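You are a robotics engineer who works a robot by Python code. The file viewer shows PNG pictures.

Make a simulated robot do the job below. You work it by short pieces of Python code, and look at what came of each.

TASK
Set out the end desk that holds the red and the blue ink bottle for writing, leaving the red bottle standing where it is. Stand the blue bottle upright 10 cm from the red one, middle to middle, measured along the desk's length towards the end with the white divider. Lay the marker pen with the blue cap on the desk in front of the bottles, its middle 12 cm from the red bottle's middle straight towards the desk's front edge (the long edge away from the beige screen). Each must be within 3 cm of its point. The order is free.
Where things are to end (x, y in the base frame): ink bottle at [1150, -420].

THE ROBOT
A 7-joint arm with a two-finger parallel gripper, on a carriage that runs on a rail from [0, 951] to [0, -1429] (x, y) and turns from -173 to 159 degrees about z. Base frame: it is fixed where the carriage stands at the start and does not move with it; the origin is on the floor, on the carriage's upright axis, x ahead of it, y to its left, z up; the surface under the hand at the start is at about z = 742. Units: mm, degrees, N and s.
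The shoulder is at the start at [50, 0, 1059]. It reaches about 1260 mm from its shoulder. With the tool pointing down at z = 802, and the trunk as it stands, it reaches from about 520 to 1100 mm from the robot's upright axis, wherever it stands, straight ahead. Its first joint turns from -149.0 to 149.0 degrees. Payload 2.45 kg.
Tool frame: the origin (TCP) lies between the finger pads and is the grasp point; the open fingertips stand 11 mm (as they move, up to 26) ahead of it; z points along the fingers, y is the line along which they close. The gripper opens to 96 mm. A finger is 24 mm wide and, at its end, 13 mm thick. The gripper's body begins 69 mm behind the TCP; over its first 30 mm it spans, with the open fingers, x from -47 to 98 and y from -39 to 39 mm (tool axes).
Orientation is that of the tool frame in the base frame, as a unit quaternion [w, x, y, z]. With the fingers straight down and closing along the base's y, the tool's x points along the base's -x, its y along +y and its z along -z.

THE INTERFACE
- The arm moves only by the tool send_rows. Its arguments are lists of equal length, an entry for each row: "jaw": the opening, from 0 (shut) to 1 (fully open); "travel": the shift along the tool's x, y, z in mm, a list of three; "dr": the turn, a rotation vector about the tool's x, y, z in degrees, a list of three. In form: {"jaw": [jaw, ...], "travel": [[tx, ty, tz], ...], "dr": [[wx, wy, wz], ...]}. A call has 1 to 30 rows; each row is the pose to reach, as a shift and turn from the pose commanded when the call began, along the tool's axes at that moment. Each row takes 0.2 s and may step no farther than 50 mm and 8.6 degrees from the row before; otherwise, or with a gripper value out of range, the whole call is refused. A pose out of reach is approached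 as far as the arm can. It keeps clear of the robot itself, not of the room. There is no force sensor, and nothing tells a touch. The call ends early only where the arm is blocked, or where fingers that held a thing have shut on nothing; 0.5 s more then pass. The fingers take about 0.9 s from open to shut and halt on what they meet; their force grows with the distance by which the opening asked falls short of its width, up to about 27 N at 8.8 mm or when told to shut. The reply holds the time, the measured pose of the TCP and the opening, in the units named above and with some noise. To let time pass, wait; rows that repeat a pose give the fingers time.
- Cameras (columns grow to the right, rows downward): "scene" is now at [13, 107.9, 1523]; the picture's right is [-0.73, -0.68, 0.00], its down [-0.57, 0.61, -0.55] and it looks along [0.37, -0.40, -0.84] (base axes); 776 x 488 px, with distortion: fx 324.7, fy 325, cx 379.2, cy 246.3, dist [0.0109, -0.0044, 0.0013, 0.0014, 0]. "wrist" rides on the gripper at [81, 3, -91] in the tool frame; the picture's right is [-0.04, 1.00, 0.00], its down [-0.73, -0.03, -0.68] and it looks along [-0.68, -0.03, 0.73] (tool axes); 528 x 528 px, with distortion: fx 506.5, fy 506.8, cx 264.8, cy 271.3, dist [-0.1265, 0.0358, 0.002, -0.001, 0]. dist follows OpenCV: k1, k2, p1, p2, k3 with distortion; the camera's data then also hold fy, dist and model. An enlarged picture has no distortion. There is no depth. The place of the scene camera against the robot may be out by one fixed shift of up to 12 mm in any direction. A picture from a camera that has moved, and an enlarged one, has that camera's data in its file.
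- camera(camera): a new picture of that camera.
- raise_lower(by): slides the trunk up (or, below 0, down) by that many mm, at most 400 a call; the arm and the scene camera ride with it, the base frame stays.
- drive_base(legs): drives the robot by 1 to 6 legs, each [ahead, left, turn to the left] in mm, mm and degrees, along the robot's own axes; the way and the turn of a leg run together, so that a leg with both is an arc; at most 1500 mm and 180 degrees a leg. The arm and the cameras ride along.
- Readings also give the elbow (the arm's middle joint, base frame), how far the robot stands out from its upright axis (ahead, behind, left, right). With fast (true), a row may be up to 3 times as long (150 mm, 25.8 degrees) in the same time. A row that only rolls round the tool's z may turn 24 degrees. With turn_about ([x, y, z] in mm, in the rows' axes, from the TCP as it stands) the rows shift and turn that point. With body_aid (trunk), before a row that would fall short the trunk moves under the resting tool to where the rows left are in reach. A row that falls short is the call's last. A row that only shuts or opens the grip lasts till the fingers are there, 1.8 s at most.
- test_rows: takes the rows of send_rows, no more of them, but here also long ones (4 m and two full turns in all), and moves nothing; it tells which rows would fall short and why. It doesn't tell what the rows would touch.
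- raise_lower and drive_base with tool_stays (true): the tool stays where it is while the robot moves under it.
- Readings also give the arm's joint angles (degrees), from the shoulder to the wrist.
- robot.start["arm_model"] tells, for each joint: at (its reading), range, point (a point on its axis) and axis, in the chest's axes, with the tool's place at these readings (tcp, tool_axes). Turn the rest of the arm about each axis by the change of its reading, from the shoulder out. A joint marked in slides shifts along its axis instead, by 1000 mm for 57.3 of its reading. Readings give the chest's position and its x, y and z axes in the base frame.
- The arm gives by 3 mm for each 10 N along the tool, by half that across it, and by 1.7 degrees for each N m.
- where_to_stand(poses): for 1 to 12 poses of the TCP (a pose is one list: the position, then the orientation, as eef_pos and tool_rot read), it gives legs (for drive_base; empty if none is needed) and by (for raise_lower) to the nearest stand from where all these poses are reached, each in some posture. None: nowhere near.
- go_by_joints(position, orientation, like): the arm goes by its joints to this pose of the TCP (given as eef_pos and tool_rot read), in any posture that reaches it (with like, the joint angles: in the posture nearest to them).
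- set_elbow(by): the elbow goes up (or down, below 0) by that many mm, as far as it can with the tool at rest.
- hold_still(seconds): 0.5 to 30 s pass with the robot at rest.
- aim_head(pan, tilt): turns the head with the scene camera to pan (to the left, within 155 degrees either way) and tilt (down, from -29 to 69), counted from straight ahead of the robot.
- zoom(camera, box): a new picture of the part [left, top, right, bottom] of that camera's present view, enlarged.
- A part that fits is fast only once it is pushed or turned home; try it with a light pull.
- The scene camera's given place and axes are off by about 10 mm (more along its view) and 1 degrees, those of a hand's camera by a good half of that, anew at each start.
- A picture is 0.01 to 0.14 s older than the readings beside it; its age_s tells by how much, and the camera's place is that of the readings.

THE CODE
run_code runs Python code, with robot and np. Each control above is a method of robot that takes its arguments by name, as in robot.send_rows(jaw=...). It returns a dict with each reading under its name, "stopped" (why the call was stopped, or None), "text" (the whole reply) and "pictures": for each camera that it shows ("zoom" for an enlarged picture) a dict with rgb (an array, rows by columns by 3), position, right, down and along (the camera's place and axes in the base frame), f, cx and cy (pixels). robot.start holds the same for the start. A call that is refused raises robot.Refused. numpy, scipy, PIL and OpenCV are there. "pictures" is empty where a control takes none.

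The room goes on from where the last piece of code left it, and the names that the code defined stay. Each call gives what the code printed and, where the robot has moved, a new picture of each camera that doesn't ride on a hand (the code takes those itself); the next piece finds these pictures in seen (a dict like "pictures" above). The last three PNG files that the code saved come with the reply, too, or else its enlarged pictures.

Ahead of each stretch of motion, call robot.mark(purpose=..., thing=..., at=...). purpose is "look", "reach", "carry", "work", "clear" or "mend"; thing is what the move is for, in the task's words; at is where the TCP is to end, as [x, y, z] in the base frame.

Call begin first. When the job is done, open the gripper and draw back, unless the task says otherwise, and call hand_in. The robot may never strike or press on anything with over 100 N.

Request:
begin()

```text
The code runs in /workdir/runs/start0.
clock: 0.0
eef_pos: [457.2, -443.5, 1038.4]
tool_rot: [0.0, 0.001, 1.0, -0.001]
finger_gap: 96.2
joint angles: [47.4, 108.0, 5.5, 4.4, 0.0, -107.9, -47.4]
elbow: [391.0, -371.8, 1221.8]
trunk travel left (down, up): [-564.0, 146.0]
robot x, y, heading: [-1.7, -0.7, -0.3]
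stands out: [510.0, 218.0, 1161.0, 1639.0]
chest position: [0.2, -1.0, 1059.3]
chest axes: [[1.0, 0.0, 0.0], [0.0, 1.0, 0.0], [0.0, 0.0, 1.0]]
head pan, tilt: [-46.9, 56.9]
at 0 s; pictures: scene
```

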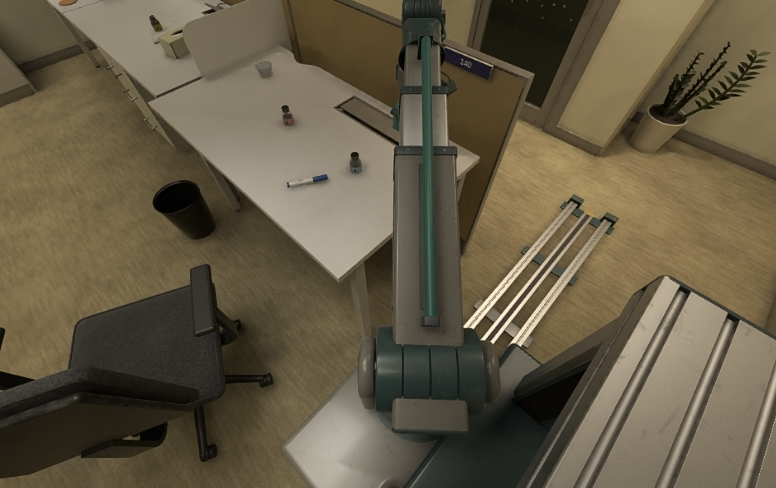

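```python
import numpy as np, cv2
from PIL import Image
s=robot.start
print({k:v for k,v in s.items() if k not in('pictures','text')})
p=s['pictures']['scene']
print({k:v for k,v in p.items() if k!='rgb'})
z1=robot.zoom(camera='scene',box=[250,90,390,200])
print({k:v for k,v in z1['pictures']['zoom'].items() if k!='rgb'}, z1['pictures']['zoom']['rgb'].shape)
z2=robot.zoom(camera='scene',box=[130,20,510,300])
w=robot.camera(camera='wrist')
print({k:v for k,v in w['pictures']['wrist'].items() if k!='rgb'})
Image.fromarray(z1['pictures']['zoom']['rgb']).save('z1.png')
Image.fromarray(z2['pictures']['zoom']['rgb']).save('z2.png')
Image.fromarray(w['pictures']['wrist']['rgb']).save('w.png')
```

```text
{'stopped': None, 'clock': 0.0, 'eef_pos': [457.2, -443.5, 1038.4], 'tool_rot': [0.0, 0.001, 1.0, -0.001], 'finger_gap': 96.2, 'joint angles': [47.4, 108.0, 5.5, 4.4, 0.0, -107.9, -47.4], 'elbow': [391.0, -371.8, 1221.8], 'trunk travel left (down, up)': [-564.0, 146.0], 'robot x, y, heading': [-1.7, -0.7, -0.3], 'stands out': [510.0, 218.0, 1161.0, 1639.0], 'chest position': [0.2, -1.0, 1059.3], 'chest axes': [[1.0, 0.0, 0.0], [0.0, 1.0, 0.0], [0.0, 0.0, 1.0]], 'head pan, tilt': [-46.9, 56.9], 'arm_model': {'at': [47.44, 107.95, 5.52, 4.39, 0.0, -107.95, -47.44], 'range': [[-147.0, 147.0], [38.0, 138.0], [0.0, 17.0], [0.0, 17.0], [-164.0, 164.0], [-115.0, 115.0], [-172.0, 172.0]], 'point': [[50.0, 0.0, -130.0], [50.0, 0.0, 0.0], [330.8, -305.7, 134.5], [392.9, -373.4, 164.2], [392.9, -373.4, 164.2], [457.3, -443.5, 195.1], [457.3, -443.5, 130.1]], 'axis': [[0.0, 0.0, -1.0], [-0.7365, -0.6764, 0.0], [0.6435, -0.7007, 0.3082], [0.6435, -0.7007, 0.3082], [0.6435, -0.7007, 0.3082], [-0.7365, -0.6764, 0.0], [0.0, 0.0, -1.0]], 'slides': [False, False, True, True, False, False, False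], 'tcp': [457.3, -443.5, -21.5], 'tool_axes': [[-1.0, 0.0, 0.0], [0.0, 1.0, 0.0], [0.0, 0.0, -1.0]]}}
{'position': array([  13. ,  107.9, 1523. ]), 'right': array([-0.7305, -0.6829,  0.    ]), 'down': array([-0.572 ,  0.6118, -0.5463]), 'along': array([ 0.3731, -0.3991, -0.8376]), 'f': 324.7, 'cx': 379.2, 'cy': 246.3, 'fy': 325.0, 'dist': array([ 0.0109, -0.0044,  0.0013,  0.0014,  0.    ]), 'model': 'radial', 'age_s': 0.03}
{'position': array([  13. ,  107.9, 1523. ]), 'right': array([-0.7305, -0.6829,  0.    ]), 'down': array([-0.572 ,  0.6118, -0.5463]), 'along': array([ 0.3731, -0.3991, -0.8376]), 'f': 1440.9, 'cx': 650.7, 'cy': 692.7, 'age_s': 0.03} (487, 776, 3)
{'position': array([ 376.6, -440.3, 1127.3]), 'right': array([ 4.150e-02,  9.991e-01, -3.000e-04]), 'down': array([ 0.733 , -0.0303,  0.6796]), 'along': array([ 0.679 , -0.0284, -0.7336]), 'f': 506.5, 'cx': 264.8, 'cy': 271.3, 'fy': 506.8, 'dist': array([-0.1265,  0.0358,  0.002 , -0.001 ,  0.    ]), 'model': 'radial', 'age_s': 0.036}
at 0 s; pictures: z1.png, z2.png, w.png
```

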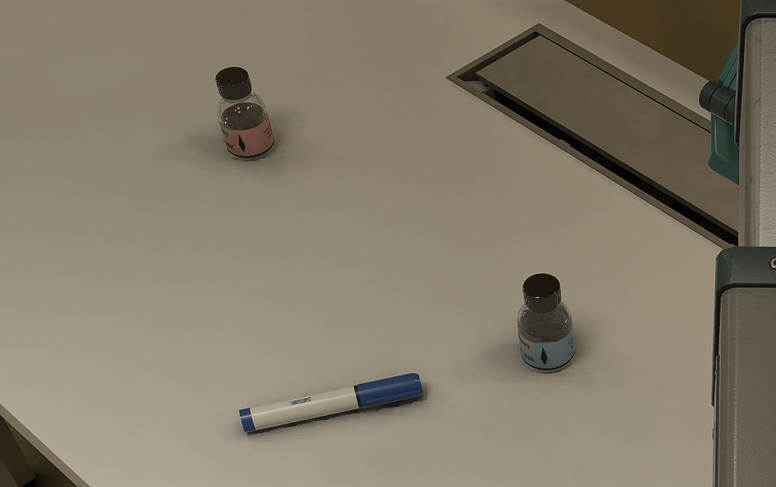

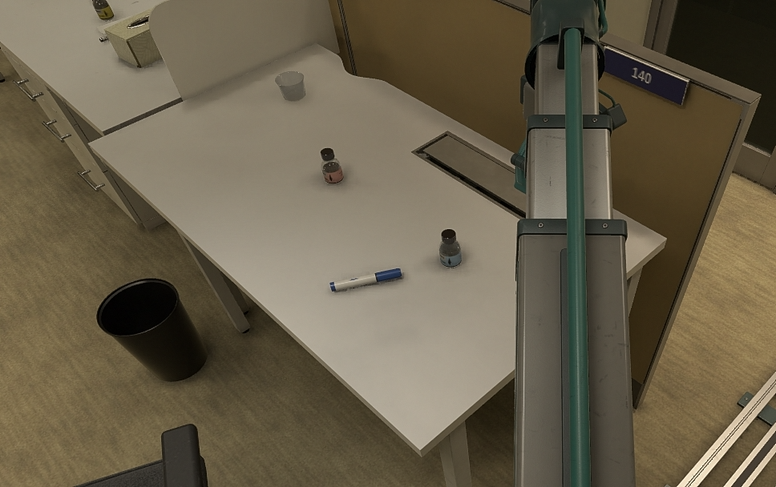

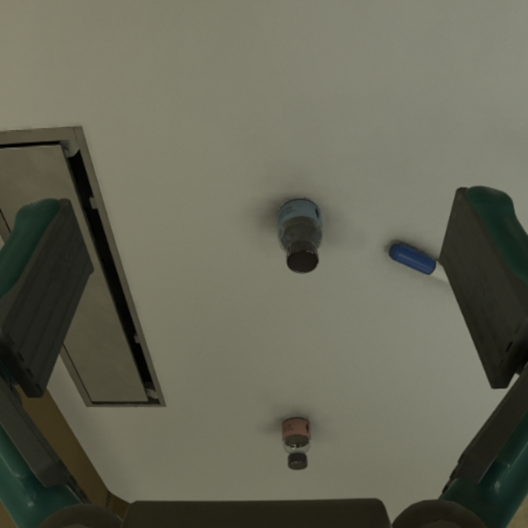

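```python
def ray(p,u,v):
    if 'dist' in p:
        K=np.array([[p['f'],0,p['cx']],[0,p.get('fy',p['f']),p['cy']],[0,0,1.]])
        x,y=cv2.undistortPoints(np.array([[[u,v]]],float),K,np.array(p['dist']))[0,0]
    else:
        x=(u-p['cx'])/p['f'];y=(v-p['cy'])/p.get('fy',p['f'])
    d=np.array(p['along'])+x*np.array(p['right'])+y*np.array(p['down'])
    return np.array(p['position'],float),d/np.linalg.norm(d)
def onz(p,u,v,z):
    o,d=ray(p,u,v);return o+d*(z-o[2])/d[2]
def tri(*rs):
    A=np.zeros((3,3));b=np.zeros(3)
    for o,d in rs:
        M=np.eye(3)-np.outer(d,d);A+=M;b+=M@o
    x=np.linalg.solve(A,b)
    return x,[round(np.linalg.norm(np.cross(x-o,d)),1) for o,d in rs]
def proj(p,X):
    d=np.array(X,float)-p['position']
    c=np.array([d@p['right'],d@p['down'],d@p['along']])
    K=np.array([[p['f'],0,p['cx']],[0,p.get('fy',p['f']),p['cy']],[0,0,1.]])
    return cv2.projectPoints(c[None],np.zeros(3),np.zeros(3),K,np.array(p.get('dist',np.zeros(5))))[0][0,0]
np.set_printoptions(precision=1,suppress=True)
Z1=z1['pictures']['zoom'];Z2=z2['pictures']['zoom'];W0=w['pictures']['wrist']
print('blue cap',tri(ray(Z1,541.5,284),ray(W0,303,262)))
print('red cap',tri(ray(Z1,232,76),ray(W0,297.5,465)))
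print('pen cap end',tri(ray(Z1,421,384),ray(W0,390,250)))
print('pen cap mid',tri(ray(Z1,357,396),ray(W0,434,266)))
print('hatch corner',tri(ray(Z1,446,77),ray(W0,166,406)))
print('hatch corner2',tri(ray(Z1,540,24),ray(W0,86,406)))
for n,(u,v) in dict(fl=(89,143),fr=(421,451),br=(666,238),div1=(183,99),div2=(320,43),e=(514,370)).items(): print(n,onz(Z2,u,v,742))
print('pen',onz(Z1,245,420,751),onz(Z1,421,384,751))
print('bases',onz(Z1,548,354,742),onz(Z1,250,145,742))
a=robot.zoom(camera='wrist',box=[240,180,360,300])['pictures']['zoom']
b=robot.zoom(camera='wrist',box=[250,395,340,485])['pictures']['zoom']
c=robot.zoom(camera='scene',box=[270,130,390,205])['pictures']['zoom']
for n,q in zip('abc',(a,b,c)): Image.fromarray(q['rgb']).save(n+'.png')
```

```text
blue cap (array([ 621.9, -421.9,  836.6]), [np.float64(11.3), np.float64(11.3)])
red cap (array([ 964.8, -422.9,  836.4]), [np.float64(5.0), np.float64(5.0)])
pen cap end (array([ 670. , -338. ,  768.6]), [np.float64(12.3), np.float64(12.3)])
pen cap mid (array([ 688.3, -294.9,  774.1]), [np.float64(10.9), np.float64(10.9)])
hatch corner (array([ 890.4, -577.5,  794.9]), [np.float64(5.7), np.float64(5.7)])
hatch corner2 (array([ 861.6, -662.6,  814.3]), [np.float64(4.2), np.float64(4.2)])
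fl [1515.3 -134.6  742. ]
fr [ 368.4 -113.   742. ]
br [ 360.  -776.4  742. ]
div1 [1522.1 -380.4  742. ]
div2 [1497.5 -786.4  742. ]
e [ 365.9 -325.7  742. ]
pen [ 735.4 -231.3  751. ] [ 668.8 -343.5  751. ]
bases [ 629.3 -436.4  742. ] [ 997.  -439.8  742. ]
at 0 s; pictures: a.png, b.png, c.png
```

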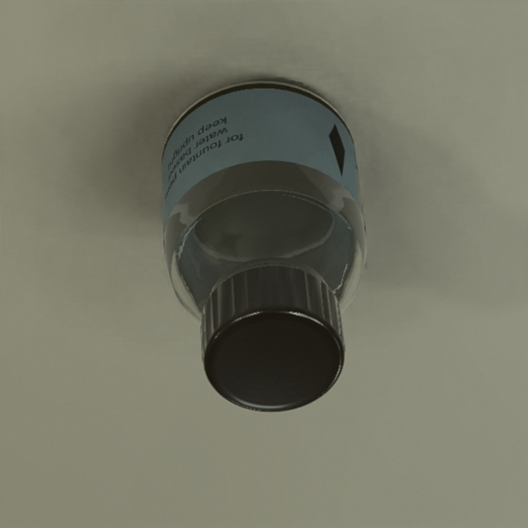

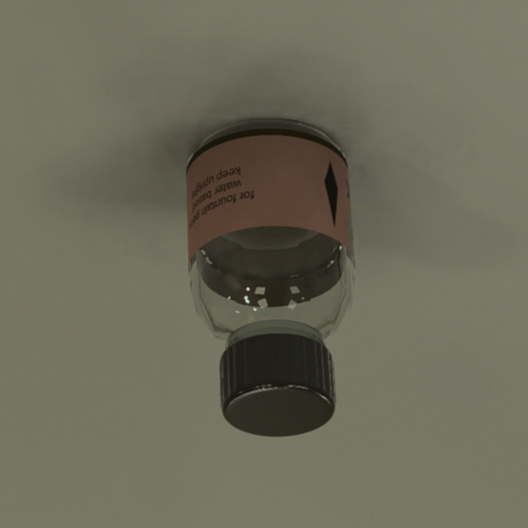

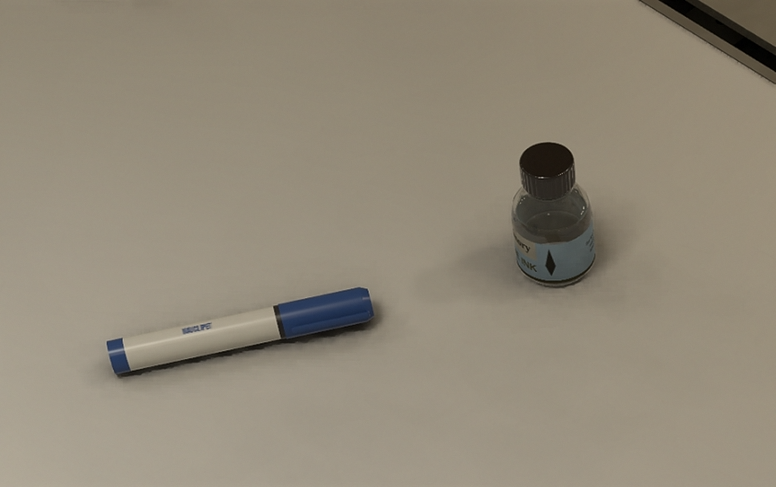

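```python
print('blue base', onz(a,262,155,742), 'front',onz(a,258,79,742))
print('red base', onz(b,268,168,742), 'front',onz(b,267,118,742))
for z in (810,820,830): print(z,'caps',onz(a,273,360,z),onz(b,278,411,z), onz(c,546.5,160,z), onz(Z1,232,76,z))
print('pen',onz(W0,389,249,751),onz(W0,434,266,751))
print('hatch',[onz(W0,u,v,742) for u,v in ((166,406),(86,406),(81,126))])
print('hatch scene',onz(Z1,446,77,742),onz(Z1,540,24,742))
d=robot.zoom(camera='wrist',box=[60,320,200,460])['pictures']['zoom']
e=robot.zoom(camera='wrist',box=[370,210,470,310])['pictures']['zoom']
f=robot.zoom(camera='scene',box=[240,50,370,132])['pictures']['zoom']
for n,q in zip('abc',(d,e,f)): Image.fromarray(q['rgb']).save(n+'.png')
```

```text
blue base [ 662.1 -419.2  742. ] front [ 642.4 -420.1  742. ]
red base [1038.8 -422.   742. ] front [1014.9 -422.3  742. ]
810 caps [ 660.5 -420.5  810. ] [1032.2 -422.7  810. ] [ 628.8 -434.6  810. ] [ 993.4 -438.3  810. ]
820 caps [ 651.6 -421.2  820. ] [1011.5 -423.3  820. ] [ 620.1 -427.   820. ] [ 979.6 -430.6  820. ]
830 caps [ 642.6 -421.8  830. ] [ 990.9 -423.8  830. ] [ 611.5 -419.4  830. ] [ 965.9 -422.9  830. ]
pen [ 700.1 -331.9  751. ] [ 724.5 -282.5  751. ]
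hatch [array([ 983.6, -603.8,  742. ]), array([ 982.3, -719.1,  742. ]), array([ 561., -602.,  742.])]
hatch scene [ 945.4 -620.5  742. ] [ 941.9 -735.3  742. ]
at 0 s; pictures: a.png, b.png, c.png
```

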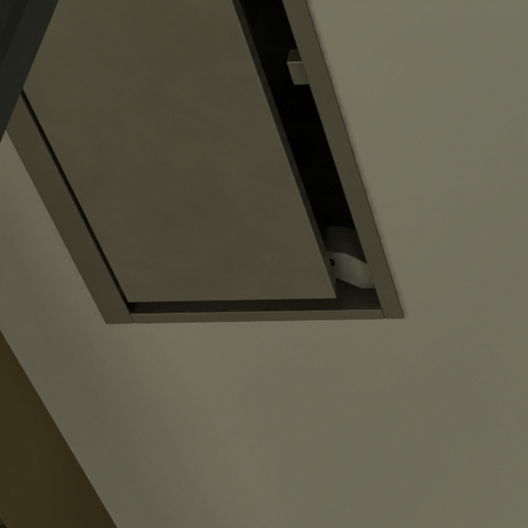

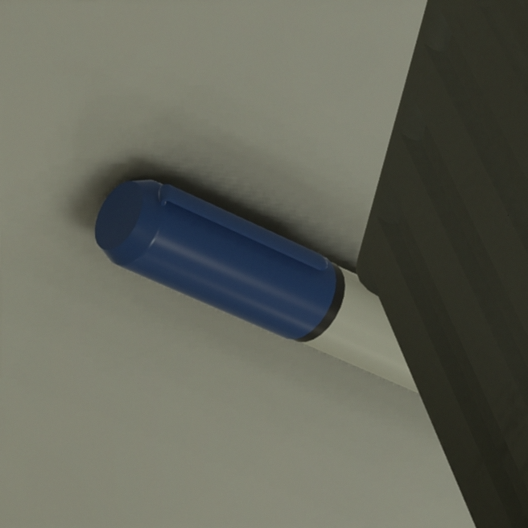

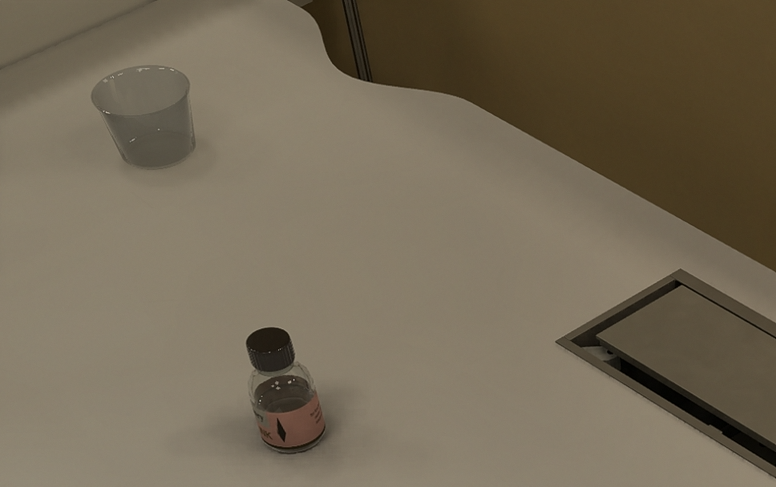

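```python
from scipy.spatial.transform import Rotation as Rot, Slerp
def ori(psi,th):
    ps,t=np.radians([psi,th])
    z=np.array([np.sin(t)*np.cos(ps),np.sin(t)*np.sin(ps),-np.cos(t)]);y=np.array([-np.sin(ps),np.cos(ps),0])
    return Rot.from_matrix(np.c_[np.cross(y,z),y,z])
def q(R):
    x,y,z,w_=R.as_quat();return [float(w_),float(x),float(y),float(z)]
def R_of(r):
    w_,x,y,z=r['tool_rot'];return Rot.from_quat([x,y,z,w_])
for psi,th in ((-35,20),(-38,23),(-40,25)):
    R=ori(psi,th)
    poses=[[1150,-420,776]+q(R),[1150,-420,880]+q(R),[662,-419,776]+q(R),[735,-274,765]+q(ori(60,0)),[1050,-300,765]+q(ori(0,0))]
    r=robot.where_to_stand(poses=poses);print(psi,th,r['text'])
    wr=np.array([1150,-420,776])-216.6*R.as_matrix()[:,2]
    print(wr,[round(np.linalg.norm(wr-[50,y,1059])) for y in (0,-200,-250,-300,-350)])
# bottle profile from the wrist pictures
for n,P,c0 in (('blue',a,(662,-419.5)),('red',b,(1038,-422))):
    print(n,P['f'])
    for h in (0,10,20,30,40,50,60,68):
        print(h,proj(P,[c0[0],c0[1]-20.7,742+h]),proj(P,[c0[0],c0[1]+20.7,742+h]),proj(P,[c0[0]-20.7,c0[1],742+h]))
g=robot.zoom(camera='scene',box=[250,180,650,488])['pictures']['zoom'];Image.fromarray(g['rgb']).save('g.png')
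```

```text
-35 20 legs: None
by: None
[1089.3 -377.5  979.5] [1109, 1057, 1050, 1045, 1043]
-38 23 legs: None
by: None
[1083.3 -367.9  975.4] [1100, 1050, 1043, 1039, 1037]
-40 25 legs: None
by: None
[1079.9 -361.2  972.3] [1095, 1046, 1039, 1035, 1034]
blue 2209.5
0 [164.5 158. ] [357.  151.6] [261.1  74.7]
10 [165.4 186.2] [360.8 179.7] [263.6 102.4]
20 [166.3 215.3] [364.8 208.8] [266.1 131.1]
30 [167.2 245.3] [369.  238.8] [268.7 160.7]
40 [168.1 276.3] [373.2 269.8] [271.4 191.3]
50 [169.1 308.4] [377.7 301.8] [274.2 223. ]
60 [170.1 341.5] [382.2 334.9] [277.1 255.8]
68 [171.  368.8] [386.  362.2] [279.5 282.9]
red 2840.4
0 [187.6 168.1] [348.5 164.7] [268.1 123.2]
10 [188.6 203.6] [351.1 200.1] [269.9 158.9]
20 [189.6 239.7] [353.8 236.3] [271.8 195.3]
30 [190.6 276.6] [356.5 273.2] [273.7 232.5]
40 [191.6 314.2] [359.3 310.8] [275.6 270.5]
50 [192.7 352.7] [362.1 349.3] [277.6 309.3]
60 [193.8 391.9] [365.  388.6] [279.7 349. ]
68 [194.6 424. ] [367.4 420.7] [281.3 381.3]
at 0 s; pictures: scene, g.png
```

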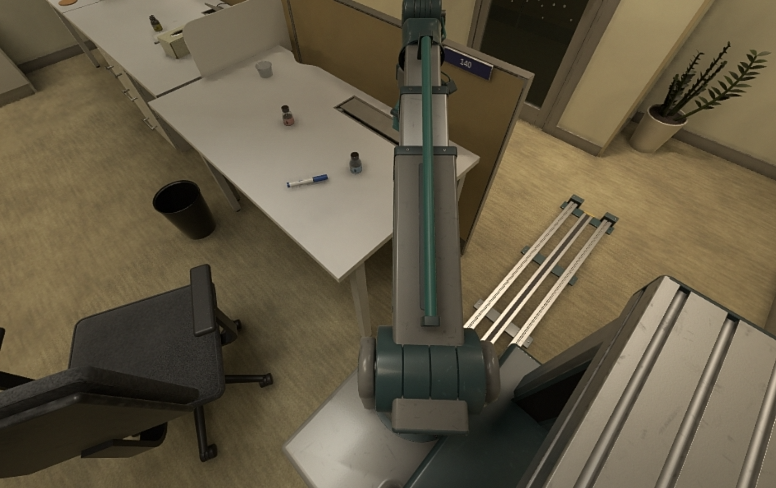

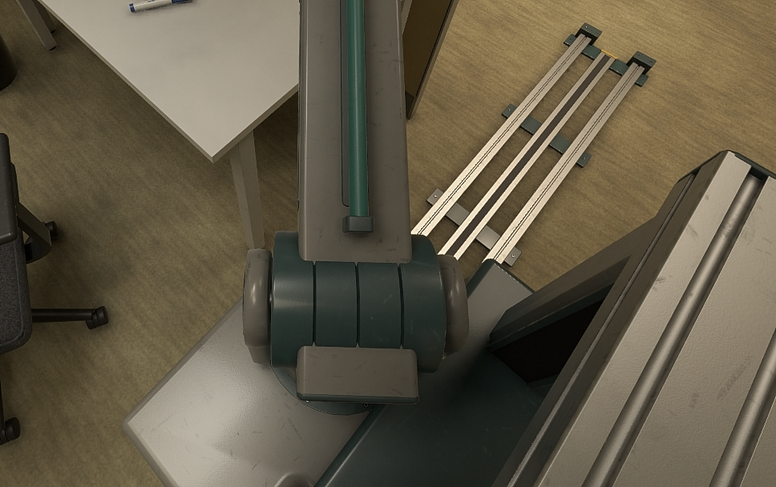

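```python
P0=np.array(s['eef_pos']);R0=R_of(s)
def test(pos,R,P0=P0,R0=R0):
    t=R0.inv().apply(np.array(pos,float)-P0);dr=(R0.inv()*R).as_rotvec(degrees=True)
    return robot.test_rows(jaw=[1],travel=[t.tolist()],dr=[dr.tolist()])['text']
for psi,th in ((-35,20),(-38,23),(-40,25),(-35,28),(-35,32),(0,20),(0,30)):
    R=ori(psi,th)
    print(psi,th,test([1150,-420+330,776],R))
    print('   stand',robot.where_to_stand(poses=[[1150,-420,776]+q(R)])['text'].replace('\n',' '))
```

```text
-35 20 every row is in reach
   stand legs: None by: None
-38 23 every row is in reach
   stand legs: None by: None
-40 25 every row is in reach
   stand legs: None by: None
-35 28 every row is in reach
   stand legs: None by: None
-35 32 every row is in reach
   stand legs: None by: None
0 20 every row is in reach
   stand legs: None by: None
0 30 every row is in reach
   stand legs: None by: None
at 0 s; pictures: scene
```

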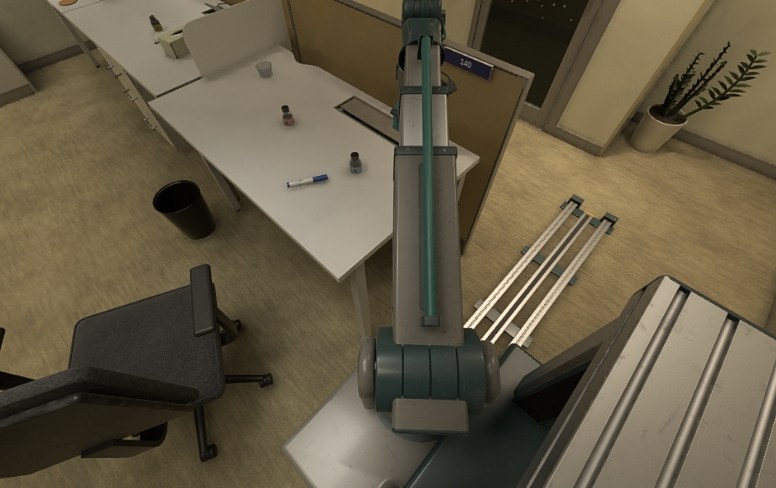

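```python
for psi,th,dy in ((-38,23,300),(-38,23,330),(-35,25,300),(-35,25,0)):
    R=ori(psi,th)
    for x in (1150,1158,1164,1170,1176):
        t=test([x,-420+dy,776],R);print(psi,th,dy,x,t[:200])
        if 'every' not in t: break
print(test([457.2,-443.5+300,1038.4],R0)); print(test([457.2,-443.5+330,1038.4],R0))
print(test([735,-274+300,765],ori(61,0)));print(test([1050,-300+300,765],ori(0,0)))
```

```text
-38 23 300 1150 every row is in reach
-38 23 300 1158 every row is in reach
-38 23 300 1164 every row is in reach
-38 23 300 1170 would fall short: row 1 (row 1: joint 3, 4 at its end (1 is at the shoulder); short by 5.0 mm and 0.0 degrees; no clear posture reaches the last pose from here; with body_aid the robot looks for a pla
-38 23 330 1150 every row is in reach
-38 23 330 1158 every row is in reach
-38 23 330 1164 every row is in reach
-38 23 330 1170 every row is in reach
-38 23 330 1176 would fall short: row 1 (row 1: joint 3, 4 at its end (1 is at the shoulder); short by 10.0 mm and 0.0 degrees; no clear posture reaches the last pose from here; with body_aid the robot looks for a pl
-35 25 300 1150 every row is in reach
-35 25 300 1158 every row is in reach
-35 25 300 1164 every row is in reach
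-35 25 300 1170 every row is in reach
-35 25 300 1176 every row is in reach
-35 25 0 1150 would fall short: row 1 (row 1: joint 3, 4 at its end (1 is at the shoulder); short by 48.0 mm and 3.0 degrees; no clear posture reaches the last pose from here; with body_aid the robot looks for a pl
every row is in reach
every row is in reach
every row is in reach
every row is in reach
at 0 s; pictures: scene
```

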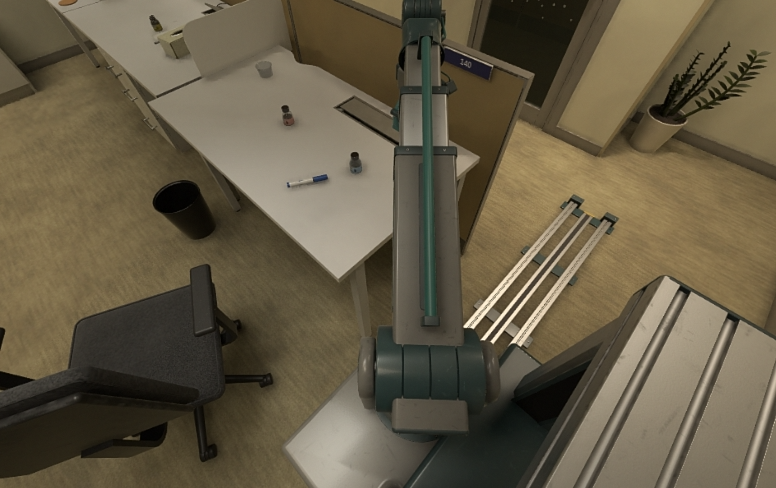

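```python
from scipy.interpolate import CubicSpline, PchipInterpolator
cmd={}
def show(r): print({k:r[k] for k in ('stopped','clock','eef_pos','tool_rot','finger_gap','joint angles','robot x, y, heading','chest position') if k in r})
def plan(pts,R1=None,jaw=None,step=38.,astep=7.,rspan=(0,1),blend=40.,nmin=2):
    """flowing path through pts (corners rounded), turning and setting the jaw on the way"""
    P=[cmd['p']]+[np.array(x,float) for x in pts];R1=cmd['R'] if R1 is None else R1;jaw=cmd['j'] if jaw is None else jaw
    D=[P[0]]
    for i in range(1,len(P)-1):
        u=P[i-1]-P[i];v=P[i+1]-P[i];lu,lv=np.linalg.norm(u),np.linalg.norm(v)
        A=P[i]+u/lu*min(blend,lu*.5);B=P[i]+v/lv*min(blend,lv*.5)
        D+=[(1-t)**2*A+2*t*(1-t)*P[i]+t*t*B for t in np.linspace(0,1,15)]
    D=np.array(D+[P[-1]]);L=np.r_[0,np.cumsum(np.linalg.norm(np.diff(D,axis=0),axis=1))]
    sl=Slerp([0,1],Rot.concatenate([cmd['R'],R1]))
    for n in range(nmin,31):
        t=np.arange(1,n+1)/n;e=.55*t+.45*(3*t*t-2*t**3)
        X=np.c_[[np.interp(e*L[-1],L,D[:,k]) for k in range(3)]].T
        Rs=sl(np.clip((e-rspan[0])/(rspan[1]-rspan[0]),0,1))
        dx=np.linalg.norm(np.diff(np.vstack([P[0],X]),axis=0),axis=1).max()
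        al=Rot.concatenate([cmd['R'],Rs]);da=np.degrees((al[:-1].inv()*al[1:]).magnitude()).max()
        if dx<=step and da<=astep:break
    Ri=cmd['R'].inv()
    rows=dict(jaw=[float(np.clip(cmd['j']+(jaw-cmd['j'])*k,0,1)) for k in e],travel=Ri.apply(X-P[0]).tolist(),dr=(Ri*Rs).as_rotvec(degrees=True).tolist())
    return rows,X,R1,jaw
def go(pts,R1=None,jaw=None,**k):
    rows,X,R1,jaw=plan(pts,R1,jaw,**k)
    t=robot.test_rows(**rows)['text']
    if 'every row' not in t: print('NOT SENT',t);return None
    r=robot.send_rows(**rows);cmd.update(p=X[-1],R=R1,j=jaw);show(r)
    if r['stopped']: print(r['text'])
    return r
def grip(j):
    r=robot.send_rows(jaw=[j],travel=[[0,0,0]],dr=[[0,0,0]]);cmd['j']=j;show(r);return r
def wpic(name=None,box=None):
    P=robot.camera(camera='wrist')['pictures']['wrist'] if box is None else robot.zoom(camera='wrist',box=[int(x) for x in box])['pictures']['zoom']
    if name: Image.fromarray(P['rgb']).save(name+'.png')
    return P
RB=ori(-38,24);zb=RB.as_matrix()[:,2]
GB=np.array([665,-419,776.])
robot.mark(purpose='reach',thing='blue ink bottle',at=GB.tolist())
r=robot.drive_base(legs=[[0,-310,0]],tool_stays=True);print(r['text'])
```

```text
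clock: 7.0
eef_pos: [457.1, -446.5, 1037.7]
tool_rot: [0.0, 0.002, 1.0, 0.0]
finger_gap: 96.2
joint angles: [18.2, 114.5, 0.5, 0.1, 0.0, -114.5, -18.2]
elbow: [373.4, -417.1, 1214.7]
trunk travel left (down, up): [-564.0, 146.0]
robot x, y, heading: [-1.5, -310.2, -0.1]
stands out: [504.0, 218.0, 1473.0, 1328.0]
chest position: [0.0, -310.9, 1060.3]
chest axes: [[1.0, -0.0031, 0.0], [0.0031, 1.0, 0.0], [0.0, 0.0, 1.0]]
head pan, tilt: [-46.9, 56.9]
at 7 s; pictures: scene
```

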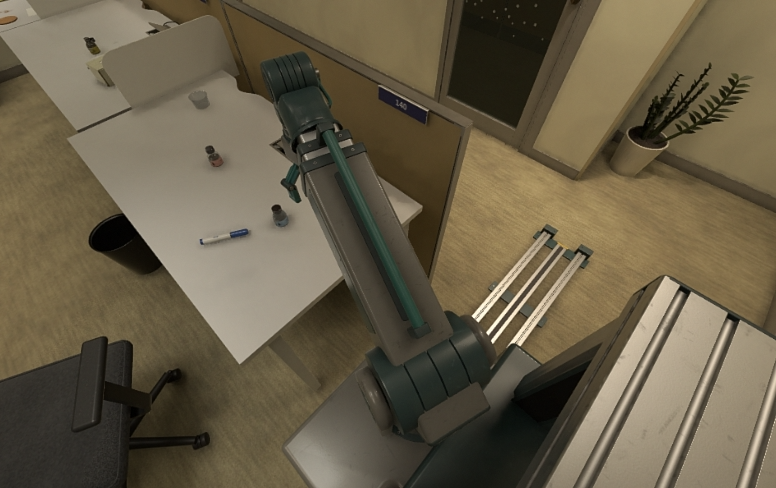

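```python
S2=robot.zoom(camera='scene',box=[160,135,330,250])['pictures']['zoom'];Image.fromarray(S2['rgb']).save('s2.png')
S2full=robot.camera(camera='scene')['pictures']['scene']
S2b=robot.zoom(camera='scene',box=[40,60,440,380])['pictures']['zoom']
rs=[robot.camera(camera='wrist') for _ in range(3)]
print([x.get('eef_pos') for x in rs])
cmd.update(p=np.array(r['eef_pos'],float),R=R_of(r),j=1.)
r=go([GB-95*zb],RB,jaw=.8,rspan=(.1,1))
if r: W1=wpic('w1')
```

```text
[None, None, None]
{'stopped': None, 'clock': 9.4, 'eef_pos': [634.2, -394.8, 863.0], 'tool_rot': [0.197, 0.317, 0.926, -0.065], 'finger_gap': 77.9, 'joint angles': [3.2, 90.2, 1.8, 1.4, -13.9, -70.6, 36.9], 'robot x, y, heading': [-1.5, -310.2, -0.1], 'chest position': [0.0, -310.9, 1060.3]}
at 9 s; pictures: scene, s2.png, w1.png
```

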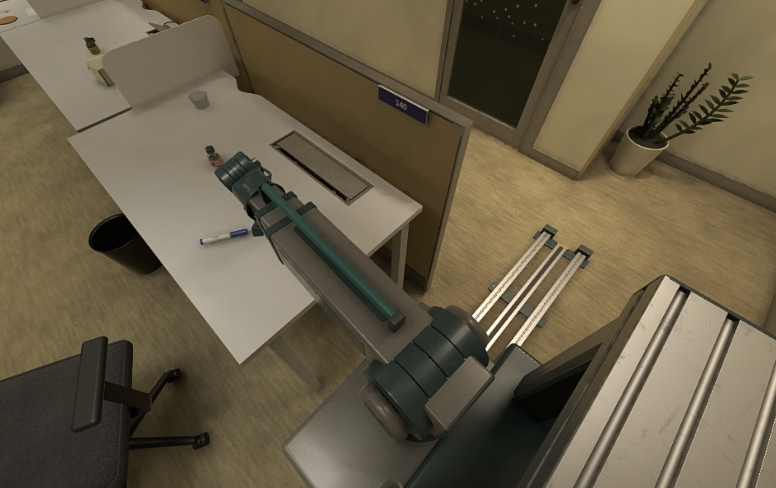

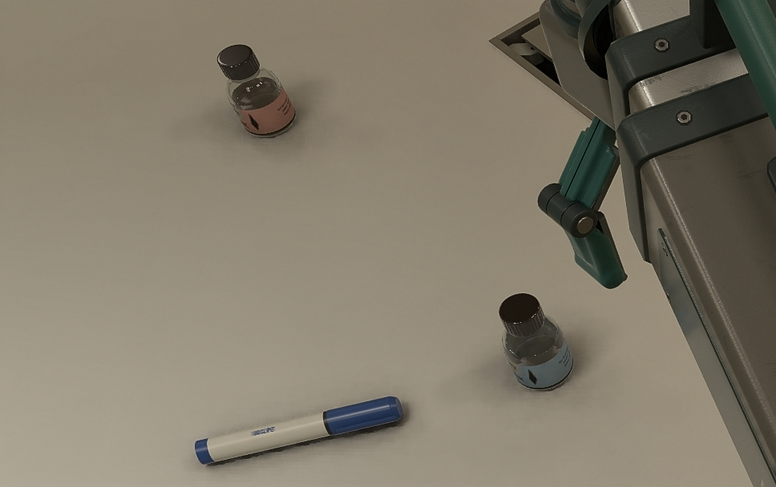

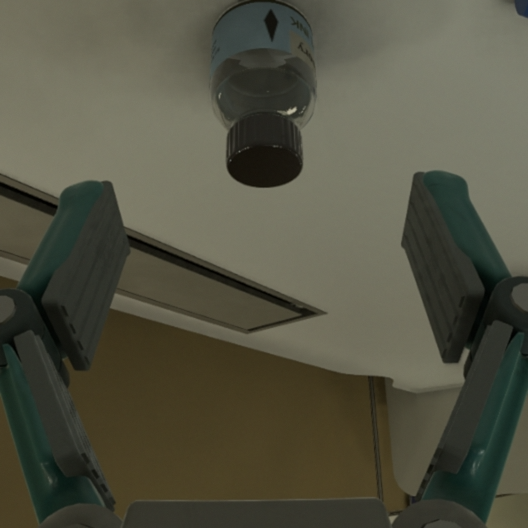

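```python
print('cap',tri(ray(a,273,360),ray(W1,264.5,165.5)))
print('hatch',tri(ray(d,405,318),ray(W1,327,313)),tri(ray(d,106,324),ray(W1,247,333)), onz(W1,327,313,743),onz(d,405,318,743))
print('base front',onz(W1,263,-2,742))
for h in (806,810,814): print(h,onz(W1,264.5,165.5,h))
print(W1['position'])
c1=wpic('c1',[165,0,365,200])
print('scene2 blue',onz(S2,520,306,810),'red',onz(S2,235.5,55,810),'pen',onz(S2,198,452,751),onz(S2,402,408,751),'hatch',onz(S2,489,41,743))
print('scene stereo',tri(ray(S2,520,306),ray(c,546.5,160)),tri(ray(S2,235.5,55),ray(Z1,232,76)),tri(ray(S2,489,41),ray(Z1,446,77)))
```

```text
cap (array([ 665. , -420.2,  805.8]), [np.float64(0.5), np.float64(0.5)])
hatch (array([ 992.5, -604.7,  738. ]), [np.float64(0.3), np.float64(0.3)]) (array([ 996.8, -724.5,  735. ]), [np.float64(0.4), np.float64(0.4)]) [ 980.6 -596.9  743. ] [ 984.1 -602.6  743. ]
base front [ 650.2 -406.6  742. ]
806 [ 665.5 -420.2  806. ]
810 [ 661.1 -416.6  810. ]
814 [ 656.8 -413.1  814. ]
[ 549.1 -325.2  912. ]
scene2 blue [ 635.3 -441.6  810. ] red [ 998.1 -446.4  810. ] pen [ 742.9 -234.7  751. ] [ 672.8 -349.8  751. ] hatch [ 948.6 -625.3  743. ]
scene stereo (array([ 642.3, -444.9,  798.2]), [np.float64(2.5), np.float64(2.5)]) (array([1017.8, -451.5,  793.9]), [np.float64(1.4), np.float64(1.4)]) (array([ 958.9, -630.4,  732.6]), [np.float64(1.4), np.float64(1.4)])
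at 9 s; pictures: c1.png
```

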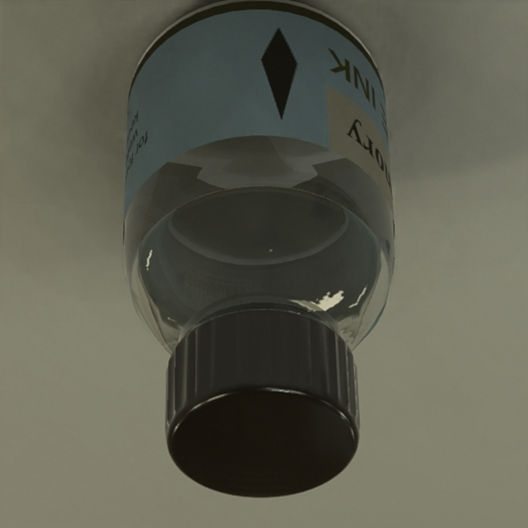

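```python
GB=np.array([664.5,-419.5,775.])
robot.mark(purpose='reach',thing='blue ink bottle',at=GB.tolist())
r=go([GB],jaw=.68,step=24)
W2=wpic('w2')
if r and not r['stopped']:
    r=grip(.33)
    W3=wpic('w3')
```

```text
{'stopped': None, 'clock': 10.9, 'eef_pos': [665.5, -419.0, 775.4], 'tool_rot': [0.198, 0.318, 0.925, -0.066], 'finger_gap': 66.7, 'joint angles': [5.6, 81.0, 2.9, 2.5, -14.1, -61.0, 36.8], 'robot x, y, heading': [-1.5, -310.2, -0.1], 'chest position': [0.0, -310.9, 1060.3]}
{'stopped': None, 'clock': 11.7, 'eef_pos': [666.4, -418.2, 774.1], 'tool_rot': [0.198, 0.318, 0.925, -0.066], 'finger_gap': 41.1, 'joint angles': [5.5, 81.0, 2.9, 2.5, -14.1, -61.0, 36.9], 'robot x, y, heading': [-1.5, -310.2, -0.1], 'chest position': [0.0, -310.9, 1060.3]}
at 12 s; pictures: scene, w2.png, w3.png
```

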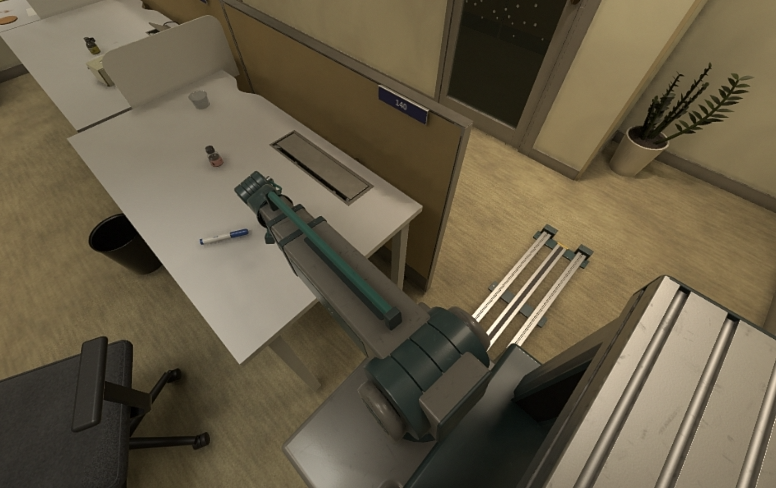

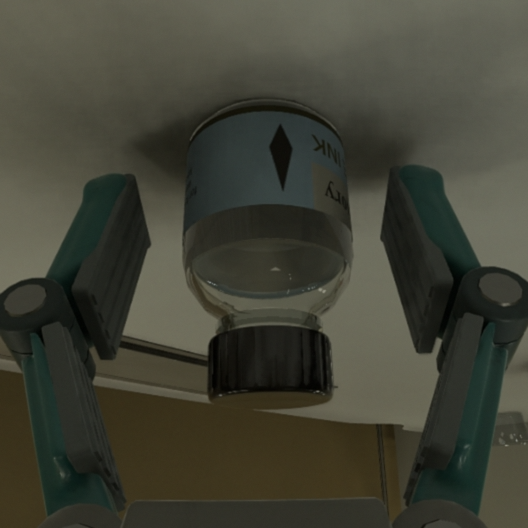

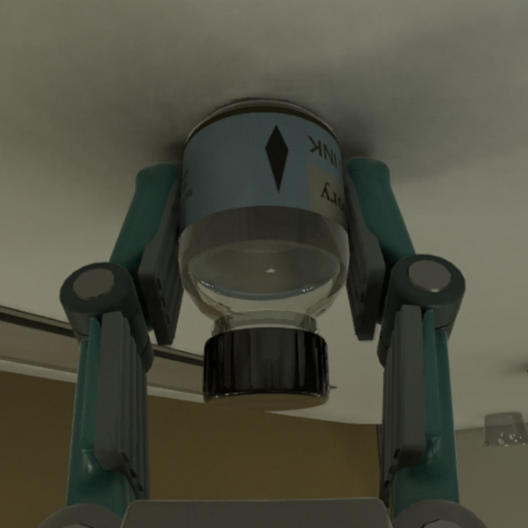

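```python
TB=np.array([1148.5,-421.,774.5])
robot.mark(purpose='carry',thing='blue ink bottle',at=TB.tolist())
r=go([[675,-419.5,880],[1148.5,-421,880],[1148.5,-421,792]],step=42,blend=55)
W4=wpic('w4')
S3=robot.zoom(camera='scene',box=[130,70,290,190])['pictures']['zoom'];Image.fromarray(S3['rgb']).save('s3.png')
```

```text
{'stopped': 'stopped in row 6: the held thing left the tool; the commanded pose is now the measured one', 'clock': 13.3, 'eef_pos': [740.4, -418.4, 880.6], 'tool_rot': [0.195, 0.318, 0.925, -0.066], 'finger_gap': 31.7, 'joint angles': [4.8, 91.7, 4.9, 4.5, -13.2, -71.7, 34.8], 'robot x, y, heading': [-1.5, -310.2, -0.1], 'chest position': [0.1, -310.9, 1060.3]}
clock: 13.3
eef_pos: [740.4, -418.4, 880.6]
tool_rot: [0.195, 0.318, 0.925, -0.066]
finger_gap: 31.7
joint angles: [4.8, 91.7, 4.9, 4.5, -13.2, -71.7, 34.8]
elbow: [571.9, -356.2, 1074.1]
joints allow a turn about the tool's z of: [130.0, -200.0]
trunk travel left (down, up): [-564.0, 146.0]
robot x, y, heading: [-1.5, -310.2, -0.1]
stands out: [776.0, 219.0, 1473.0, 1328.0]
chest position: [0.1, -310.9, 1060.3]
chest axes: [[1.0, -0.0031, 0.0], [0.0031, 1.0, 0.0], [0.0, 0.0, 1.0]]
head pan, tilt: [-46.9, 56.9]
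stopped in row 6: the held thing left the tool; the commanded pose is now the measured one
at 13 s; pictures: scene, w4.png, s3.png
```

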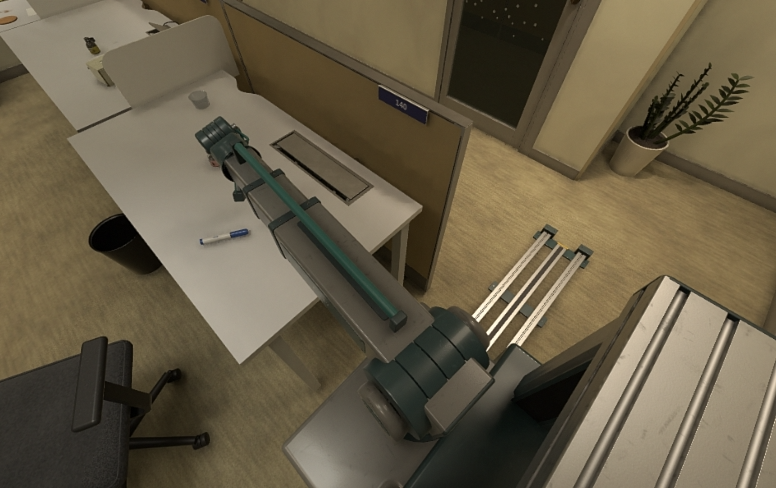

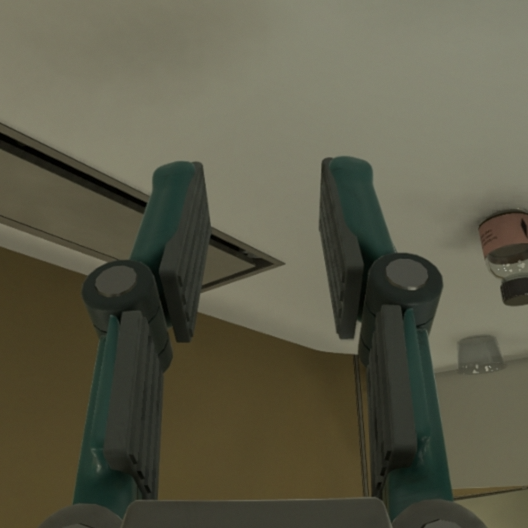

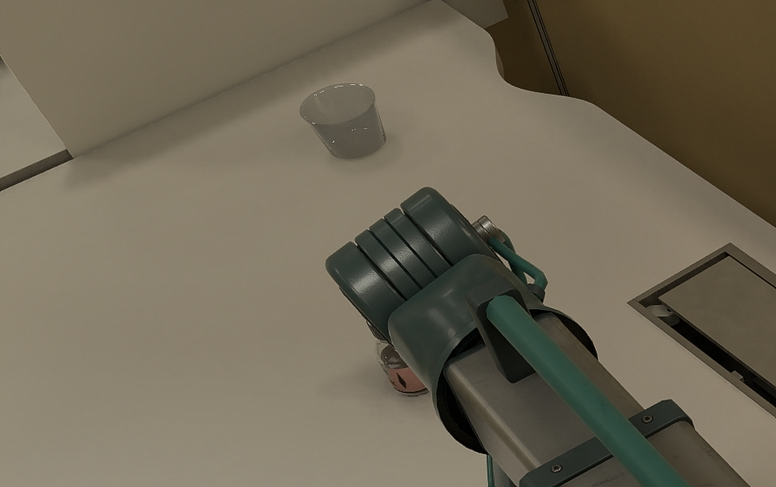

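```python
cmd.update(p=np.array(r['eef_pos'],float),R=R_of(r),j=.33)
S4=robot.zoom(camera='scene',box=[190,150,430,370])['pictures']['zoom'];Image.fromarray(S4['rgb']).save('s4.png')
im=np.hstack([W2['rgb'][80:420,60:470],W3['rgb'][80:420,60:470]])
im=cv2.resize(np.clip(im*1.8,0,255).astype(np.uint8),None,fx=1.8,fy=1.8,interpolation=cv2.INTER_CUBIC);Image.fromarray(im).save('cmp.png')
# where the pads lay against the bottle
Rg=RB;Pg=np.array([666.4,-418.2,774.1])
def inplane(P,u,v,Pt,Rt,y):
    o,dd=ray(P,u,v);o=Rt.inv().apply(o-Pt);dd=Rt.inv().apply(dd);return o+dd*(y-o[1])/dd[1]
Pt=np.array([665.5,-419,775.4])
for u,v,y in ((135,175,-33.3),(151,243,-33.3),(115,358,-33.3),(88,290,-33.3),(392,168,33.3),(380,236,33.3),(417,352,33.3),(437,287,33.3)): print(inplane(W2,u,v,Pt,RB,y))
print('base front',onz(W2,266,98,742),onz(W3,262,98,742))
print('cap',tri(ray(a,273,360),ray(W1,264.5,165.5),ray(W2,271,398)))
print('red',tri(ray(b,278,411),ray(W4,520,298)))
```

```text
[ 14.5 -33.3  21.4]
[ -8.2 -33.3  21.2]
[ -4.1 -33.3 -23.1]
[ 17.  -33.3 -23.3]
[12.9 33.3 23. ]
[-11.9  33.3  25.7]
[ -7.8  33.3 -20.7]
[ 13.7  33.3 -21.9]
base front [ 649.  -404.5  742. ] [ 648.8 -405.4  742. ]
cap (array([ 665.4, -419.8,  806. ]), [np.float64(1.0), np.float64(0.4), np.float64(1.1)])
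red (array([1045.8, -421.7,  804.5]), [np.float64(1.3), np.float64(1.3)])
at 13 s; pictures: s4.png, cmp.png
```

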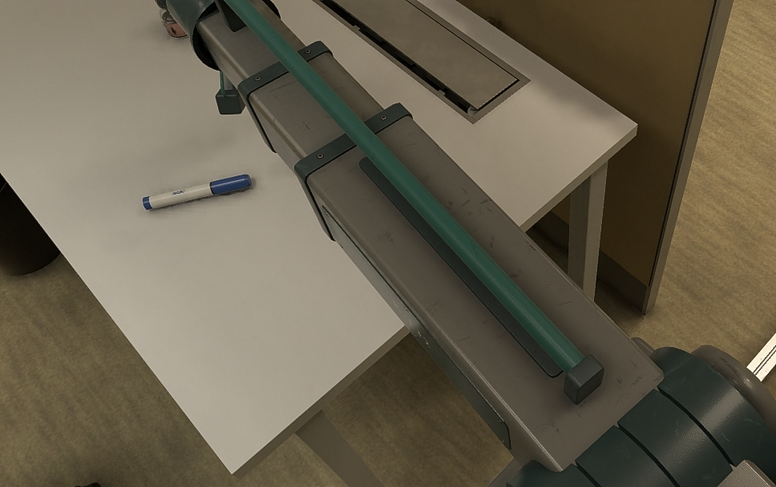

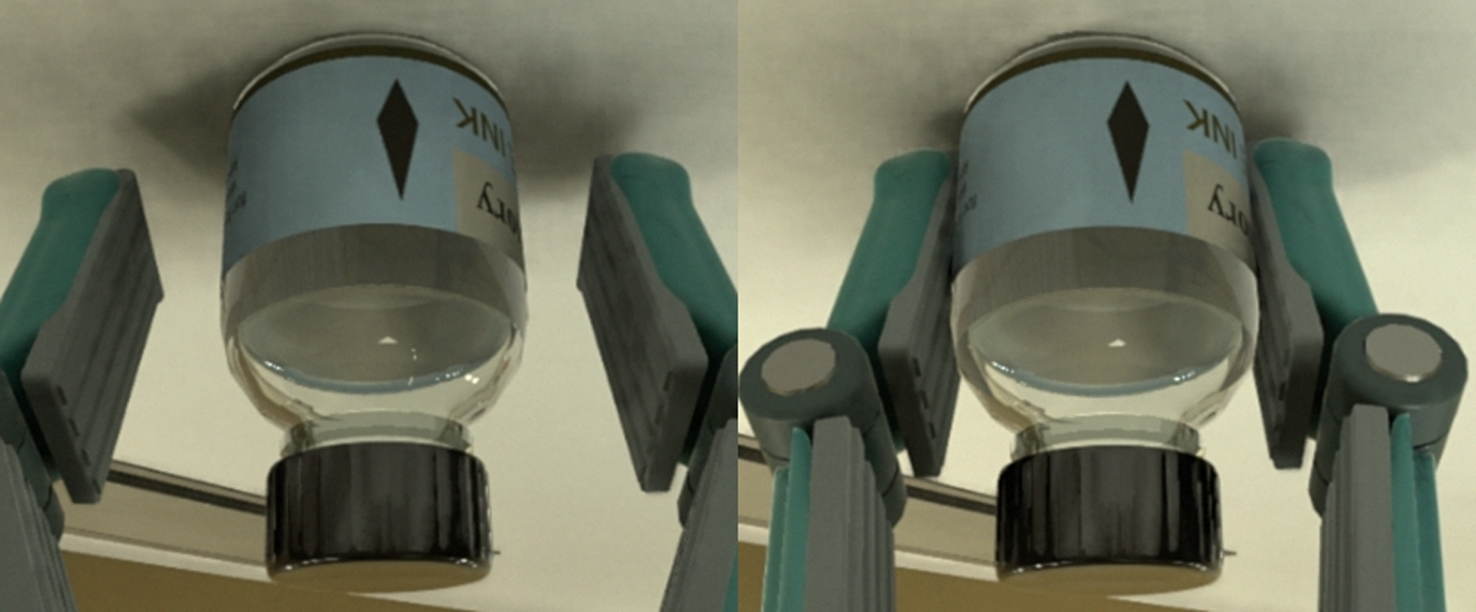

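```python
robot.mark(purpose='mend',thing='blue ink bottle',at=[610,-378,890])
r=go([[610,-378,890]],ori(-38,14),jaw=.85)
W5=wpic('w5')
```

```text
{'stopped': None, 'clock': 14.7, 'eef_pos': [611.1, -379.1, 889.1], 'tool_rot': [0.117, 0.321, 0.939, -0.038], 'finger_gap': 81.1, 'joint angles': [3.9, 94.4, 1.9, 1.6, -7.7, -82.6, 34.1], 'robot x, y, heading': [-1.5, -310.2, -0.1], 'chest position': [0.1, -310.9, 1060.3]}
at 15 s; pictures: scene, w5.png
```

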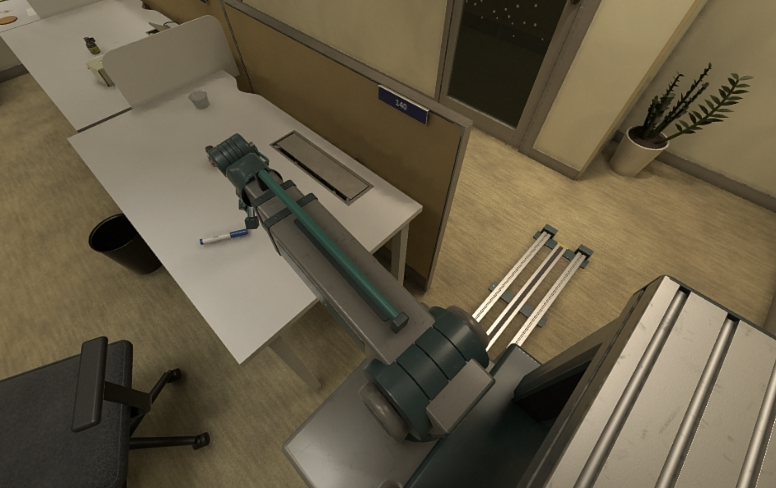

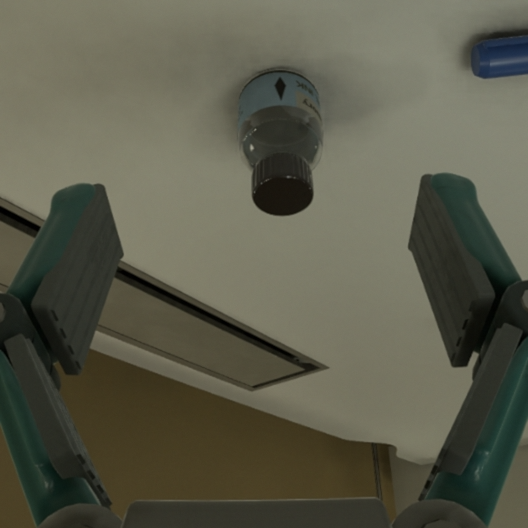

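```python
c5=wpic('c5',[200,55,370,225])
print('cap',onz(W5,282.7,196.5,806),'base front',onz(W5,278,66,742))
def width(P,l,r_,X):
    o,d1=ray(P,*l);_,d2=ray(P,*r_);return 2*np.linalg.norm(np.array(X)-o)*np.sin(np.arccos(d1@d2)/2)
print(width(c1,(123,235),(396,235),(665.4,-419.8,778)),width(W2,(183,250),(354,250),(665.4,-419.8,776)),width(a,(163,240),(367,240),(665.4,-419.8,772)))
print('cap w',width(c1,(166,435),(360,435),(665.4,-419.8,805)))
for h in range(0,70,5): print(h,proj(W2,[665.4,-419.8,742+h]),proj(W2,np.array([665.4,-419.8,742+h])+21*RB.as_matrix()[:,1]))
print('pen end',onz(W5,474,59,751), tri(ray(W5,476,59),ray(e,119,215)))
```

```text
cap [ 672.  -417.2  806. ] base front [ 653.4 -402.5  742. ]
40.59583939481881 40.91088744817973 41.94821844902146
cap w 27.643423891859925
0 [261.4 155.8] [339.  153.4]
5 [261.7 171.1] [340.6 168.7]
10 [262. 187.] [342.2 184.5]
15 [262.4 203.4] [343.8 200.9]
20 [262.7 220.4] [345.5 217.9]
25 [263. 238.] [347.3 235.4]
30 [263.4 256.1] [349.  253.5]
35 [263.8 274.9] [350.8 272.3]
40 [264.1 294.4] [352.6 291.7]
45 [264.5 314.4] [354.4 311.7]
50 [264.9 335.1] [356.3 332.3]
55 [265.3 356.4] [358.1 353.6]
60 [265.8 378.4] [360.  375.5]
65 [266.2 401. ] [361.9 398.1]
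pen end [ 703.7 -324.7  751. ] (array([ 712.3, -324.3,  739.9]), [np.float64(0.8), np.float64(0.8)])
at 15 s; pictures: c5.png
```

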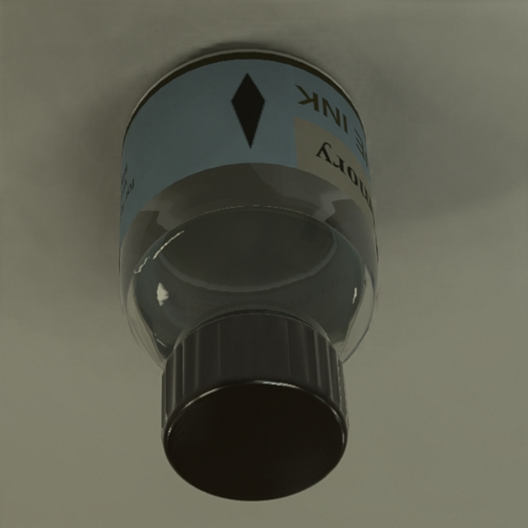

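```python
print('hatch check',onz(W5,329,367,738),onz(W1,327,313,738))
GB=np.array([670.,-416.8,773.5])
robot.mark(purpose='mend',thing='blue ink bottle',at=GB.tolist())
r=go([GB-70*zb,GB],RB,jaw=.68,step=28,rspan=(0,.55),blend=25)
W6=wpic('w6')
if r and not r['stopped']:
    r=grip(0.)
    W7=wpic('w7')
```

```text
hatch check [ 994.3 -602.7  738. ] [ 993.4 -604.9  738. ]
{'stopped': None, 'clock': 16.7, 'eef_pos': [671.3, -417.3, 771.4], 'tool_rot': [0.196, 0.318, 0.925, -0.067], 'finger_gap': 63.9, 'joint angles': [5.3, 80.9, 3.1, 2.8, -14.4, -61.2, 37.3], 'robot x, y, heading': [-1.4, -310.2, -0.1], 'chest position': [0.0, -310.9, 1060.3]}
{'stopped': None, 'clock': 18.3, 'eef_pos': [671.3, -417.1, 771.1], 'tool_rot': [0.196, 0.319, 0.925, -0.067], 'finger_gap': 40.9, 'joint angles': [5.2, 80.9, 3.1, 2.8, -14.4, -61.2, 37.3], 'robot x, y, heading': [-1.5, -310.2, -0.1], 'chest position': [0.1, -310.9, 1060.3]}
at 18 s; pictures: scene, w6.png, w7.png
```

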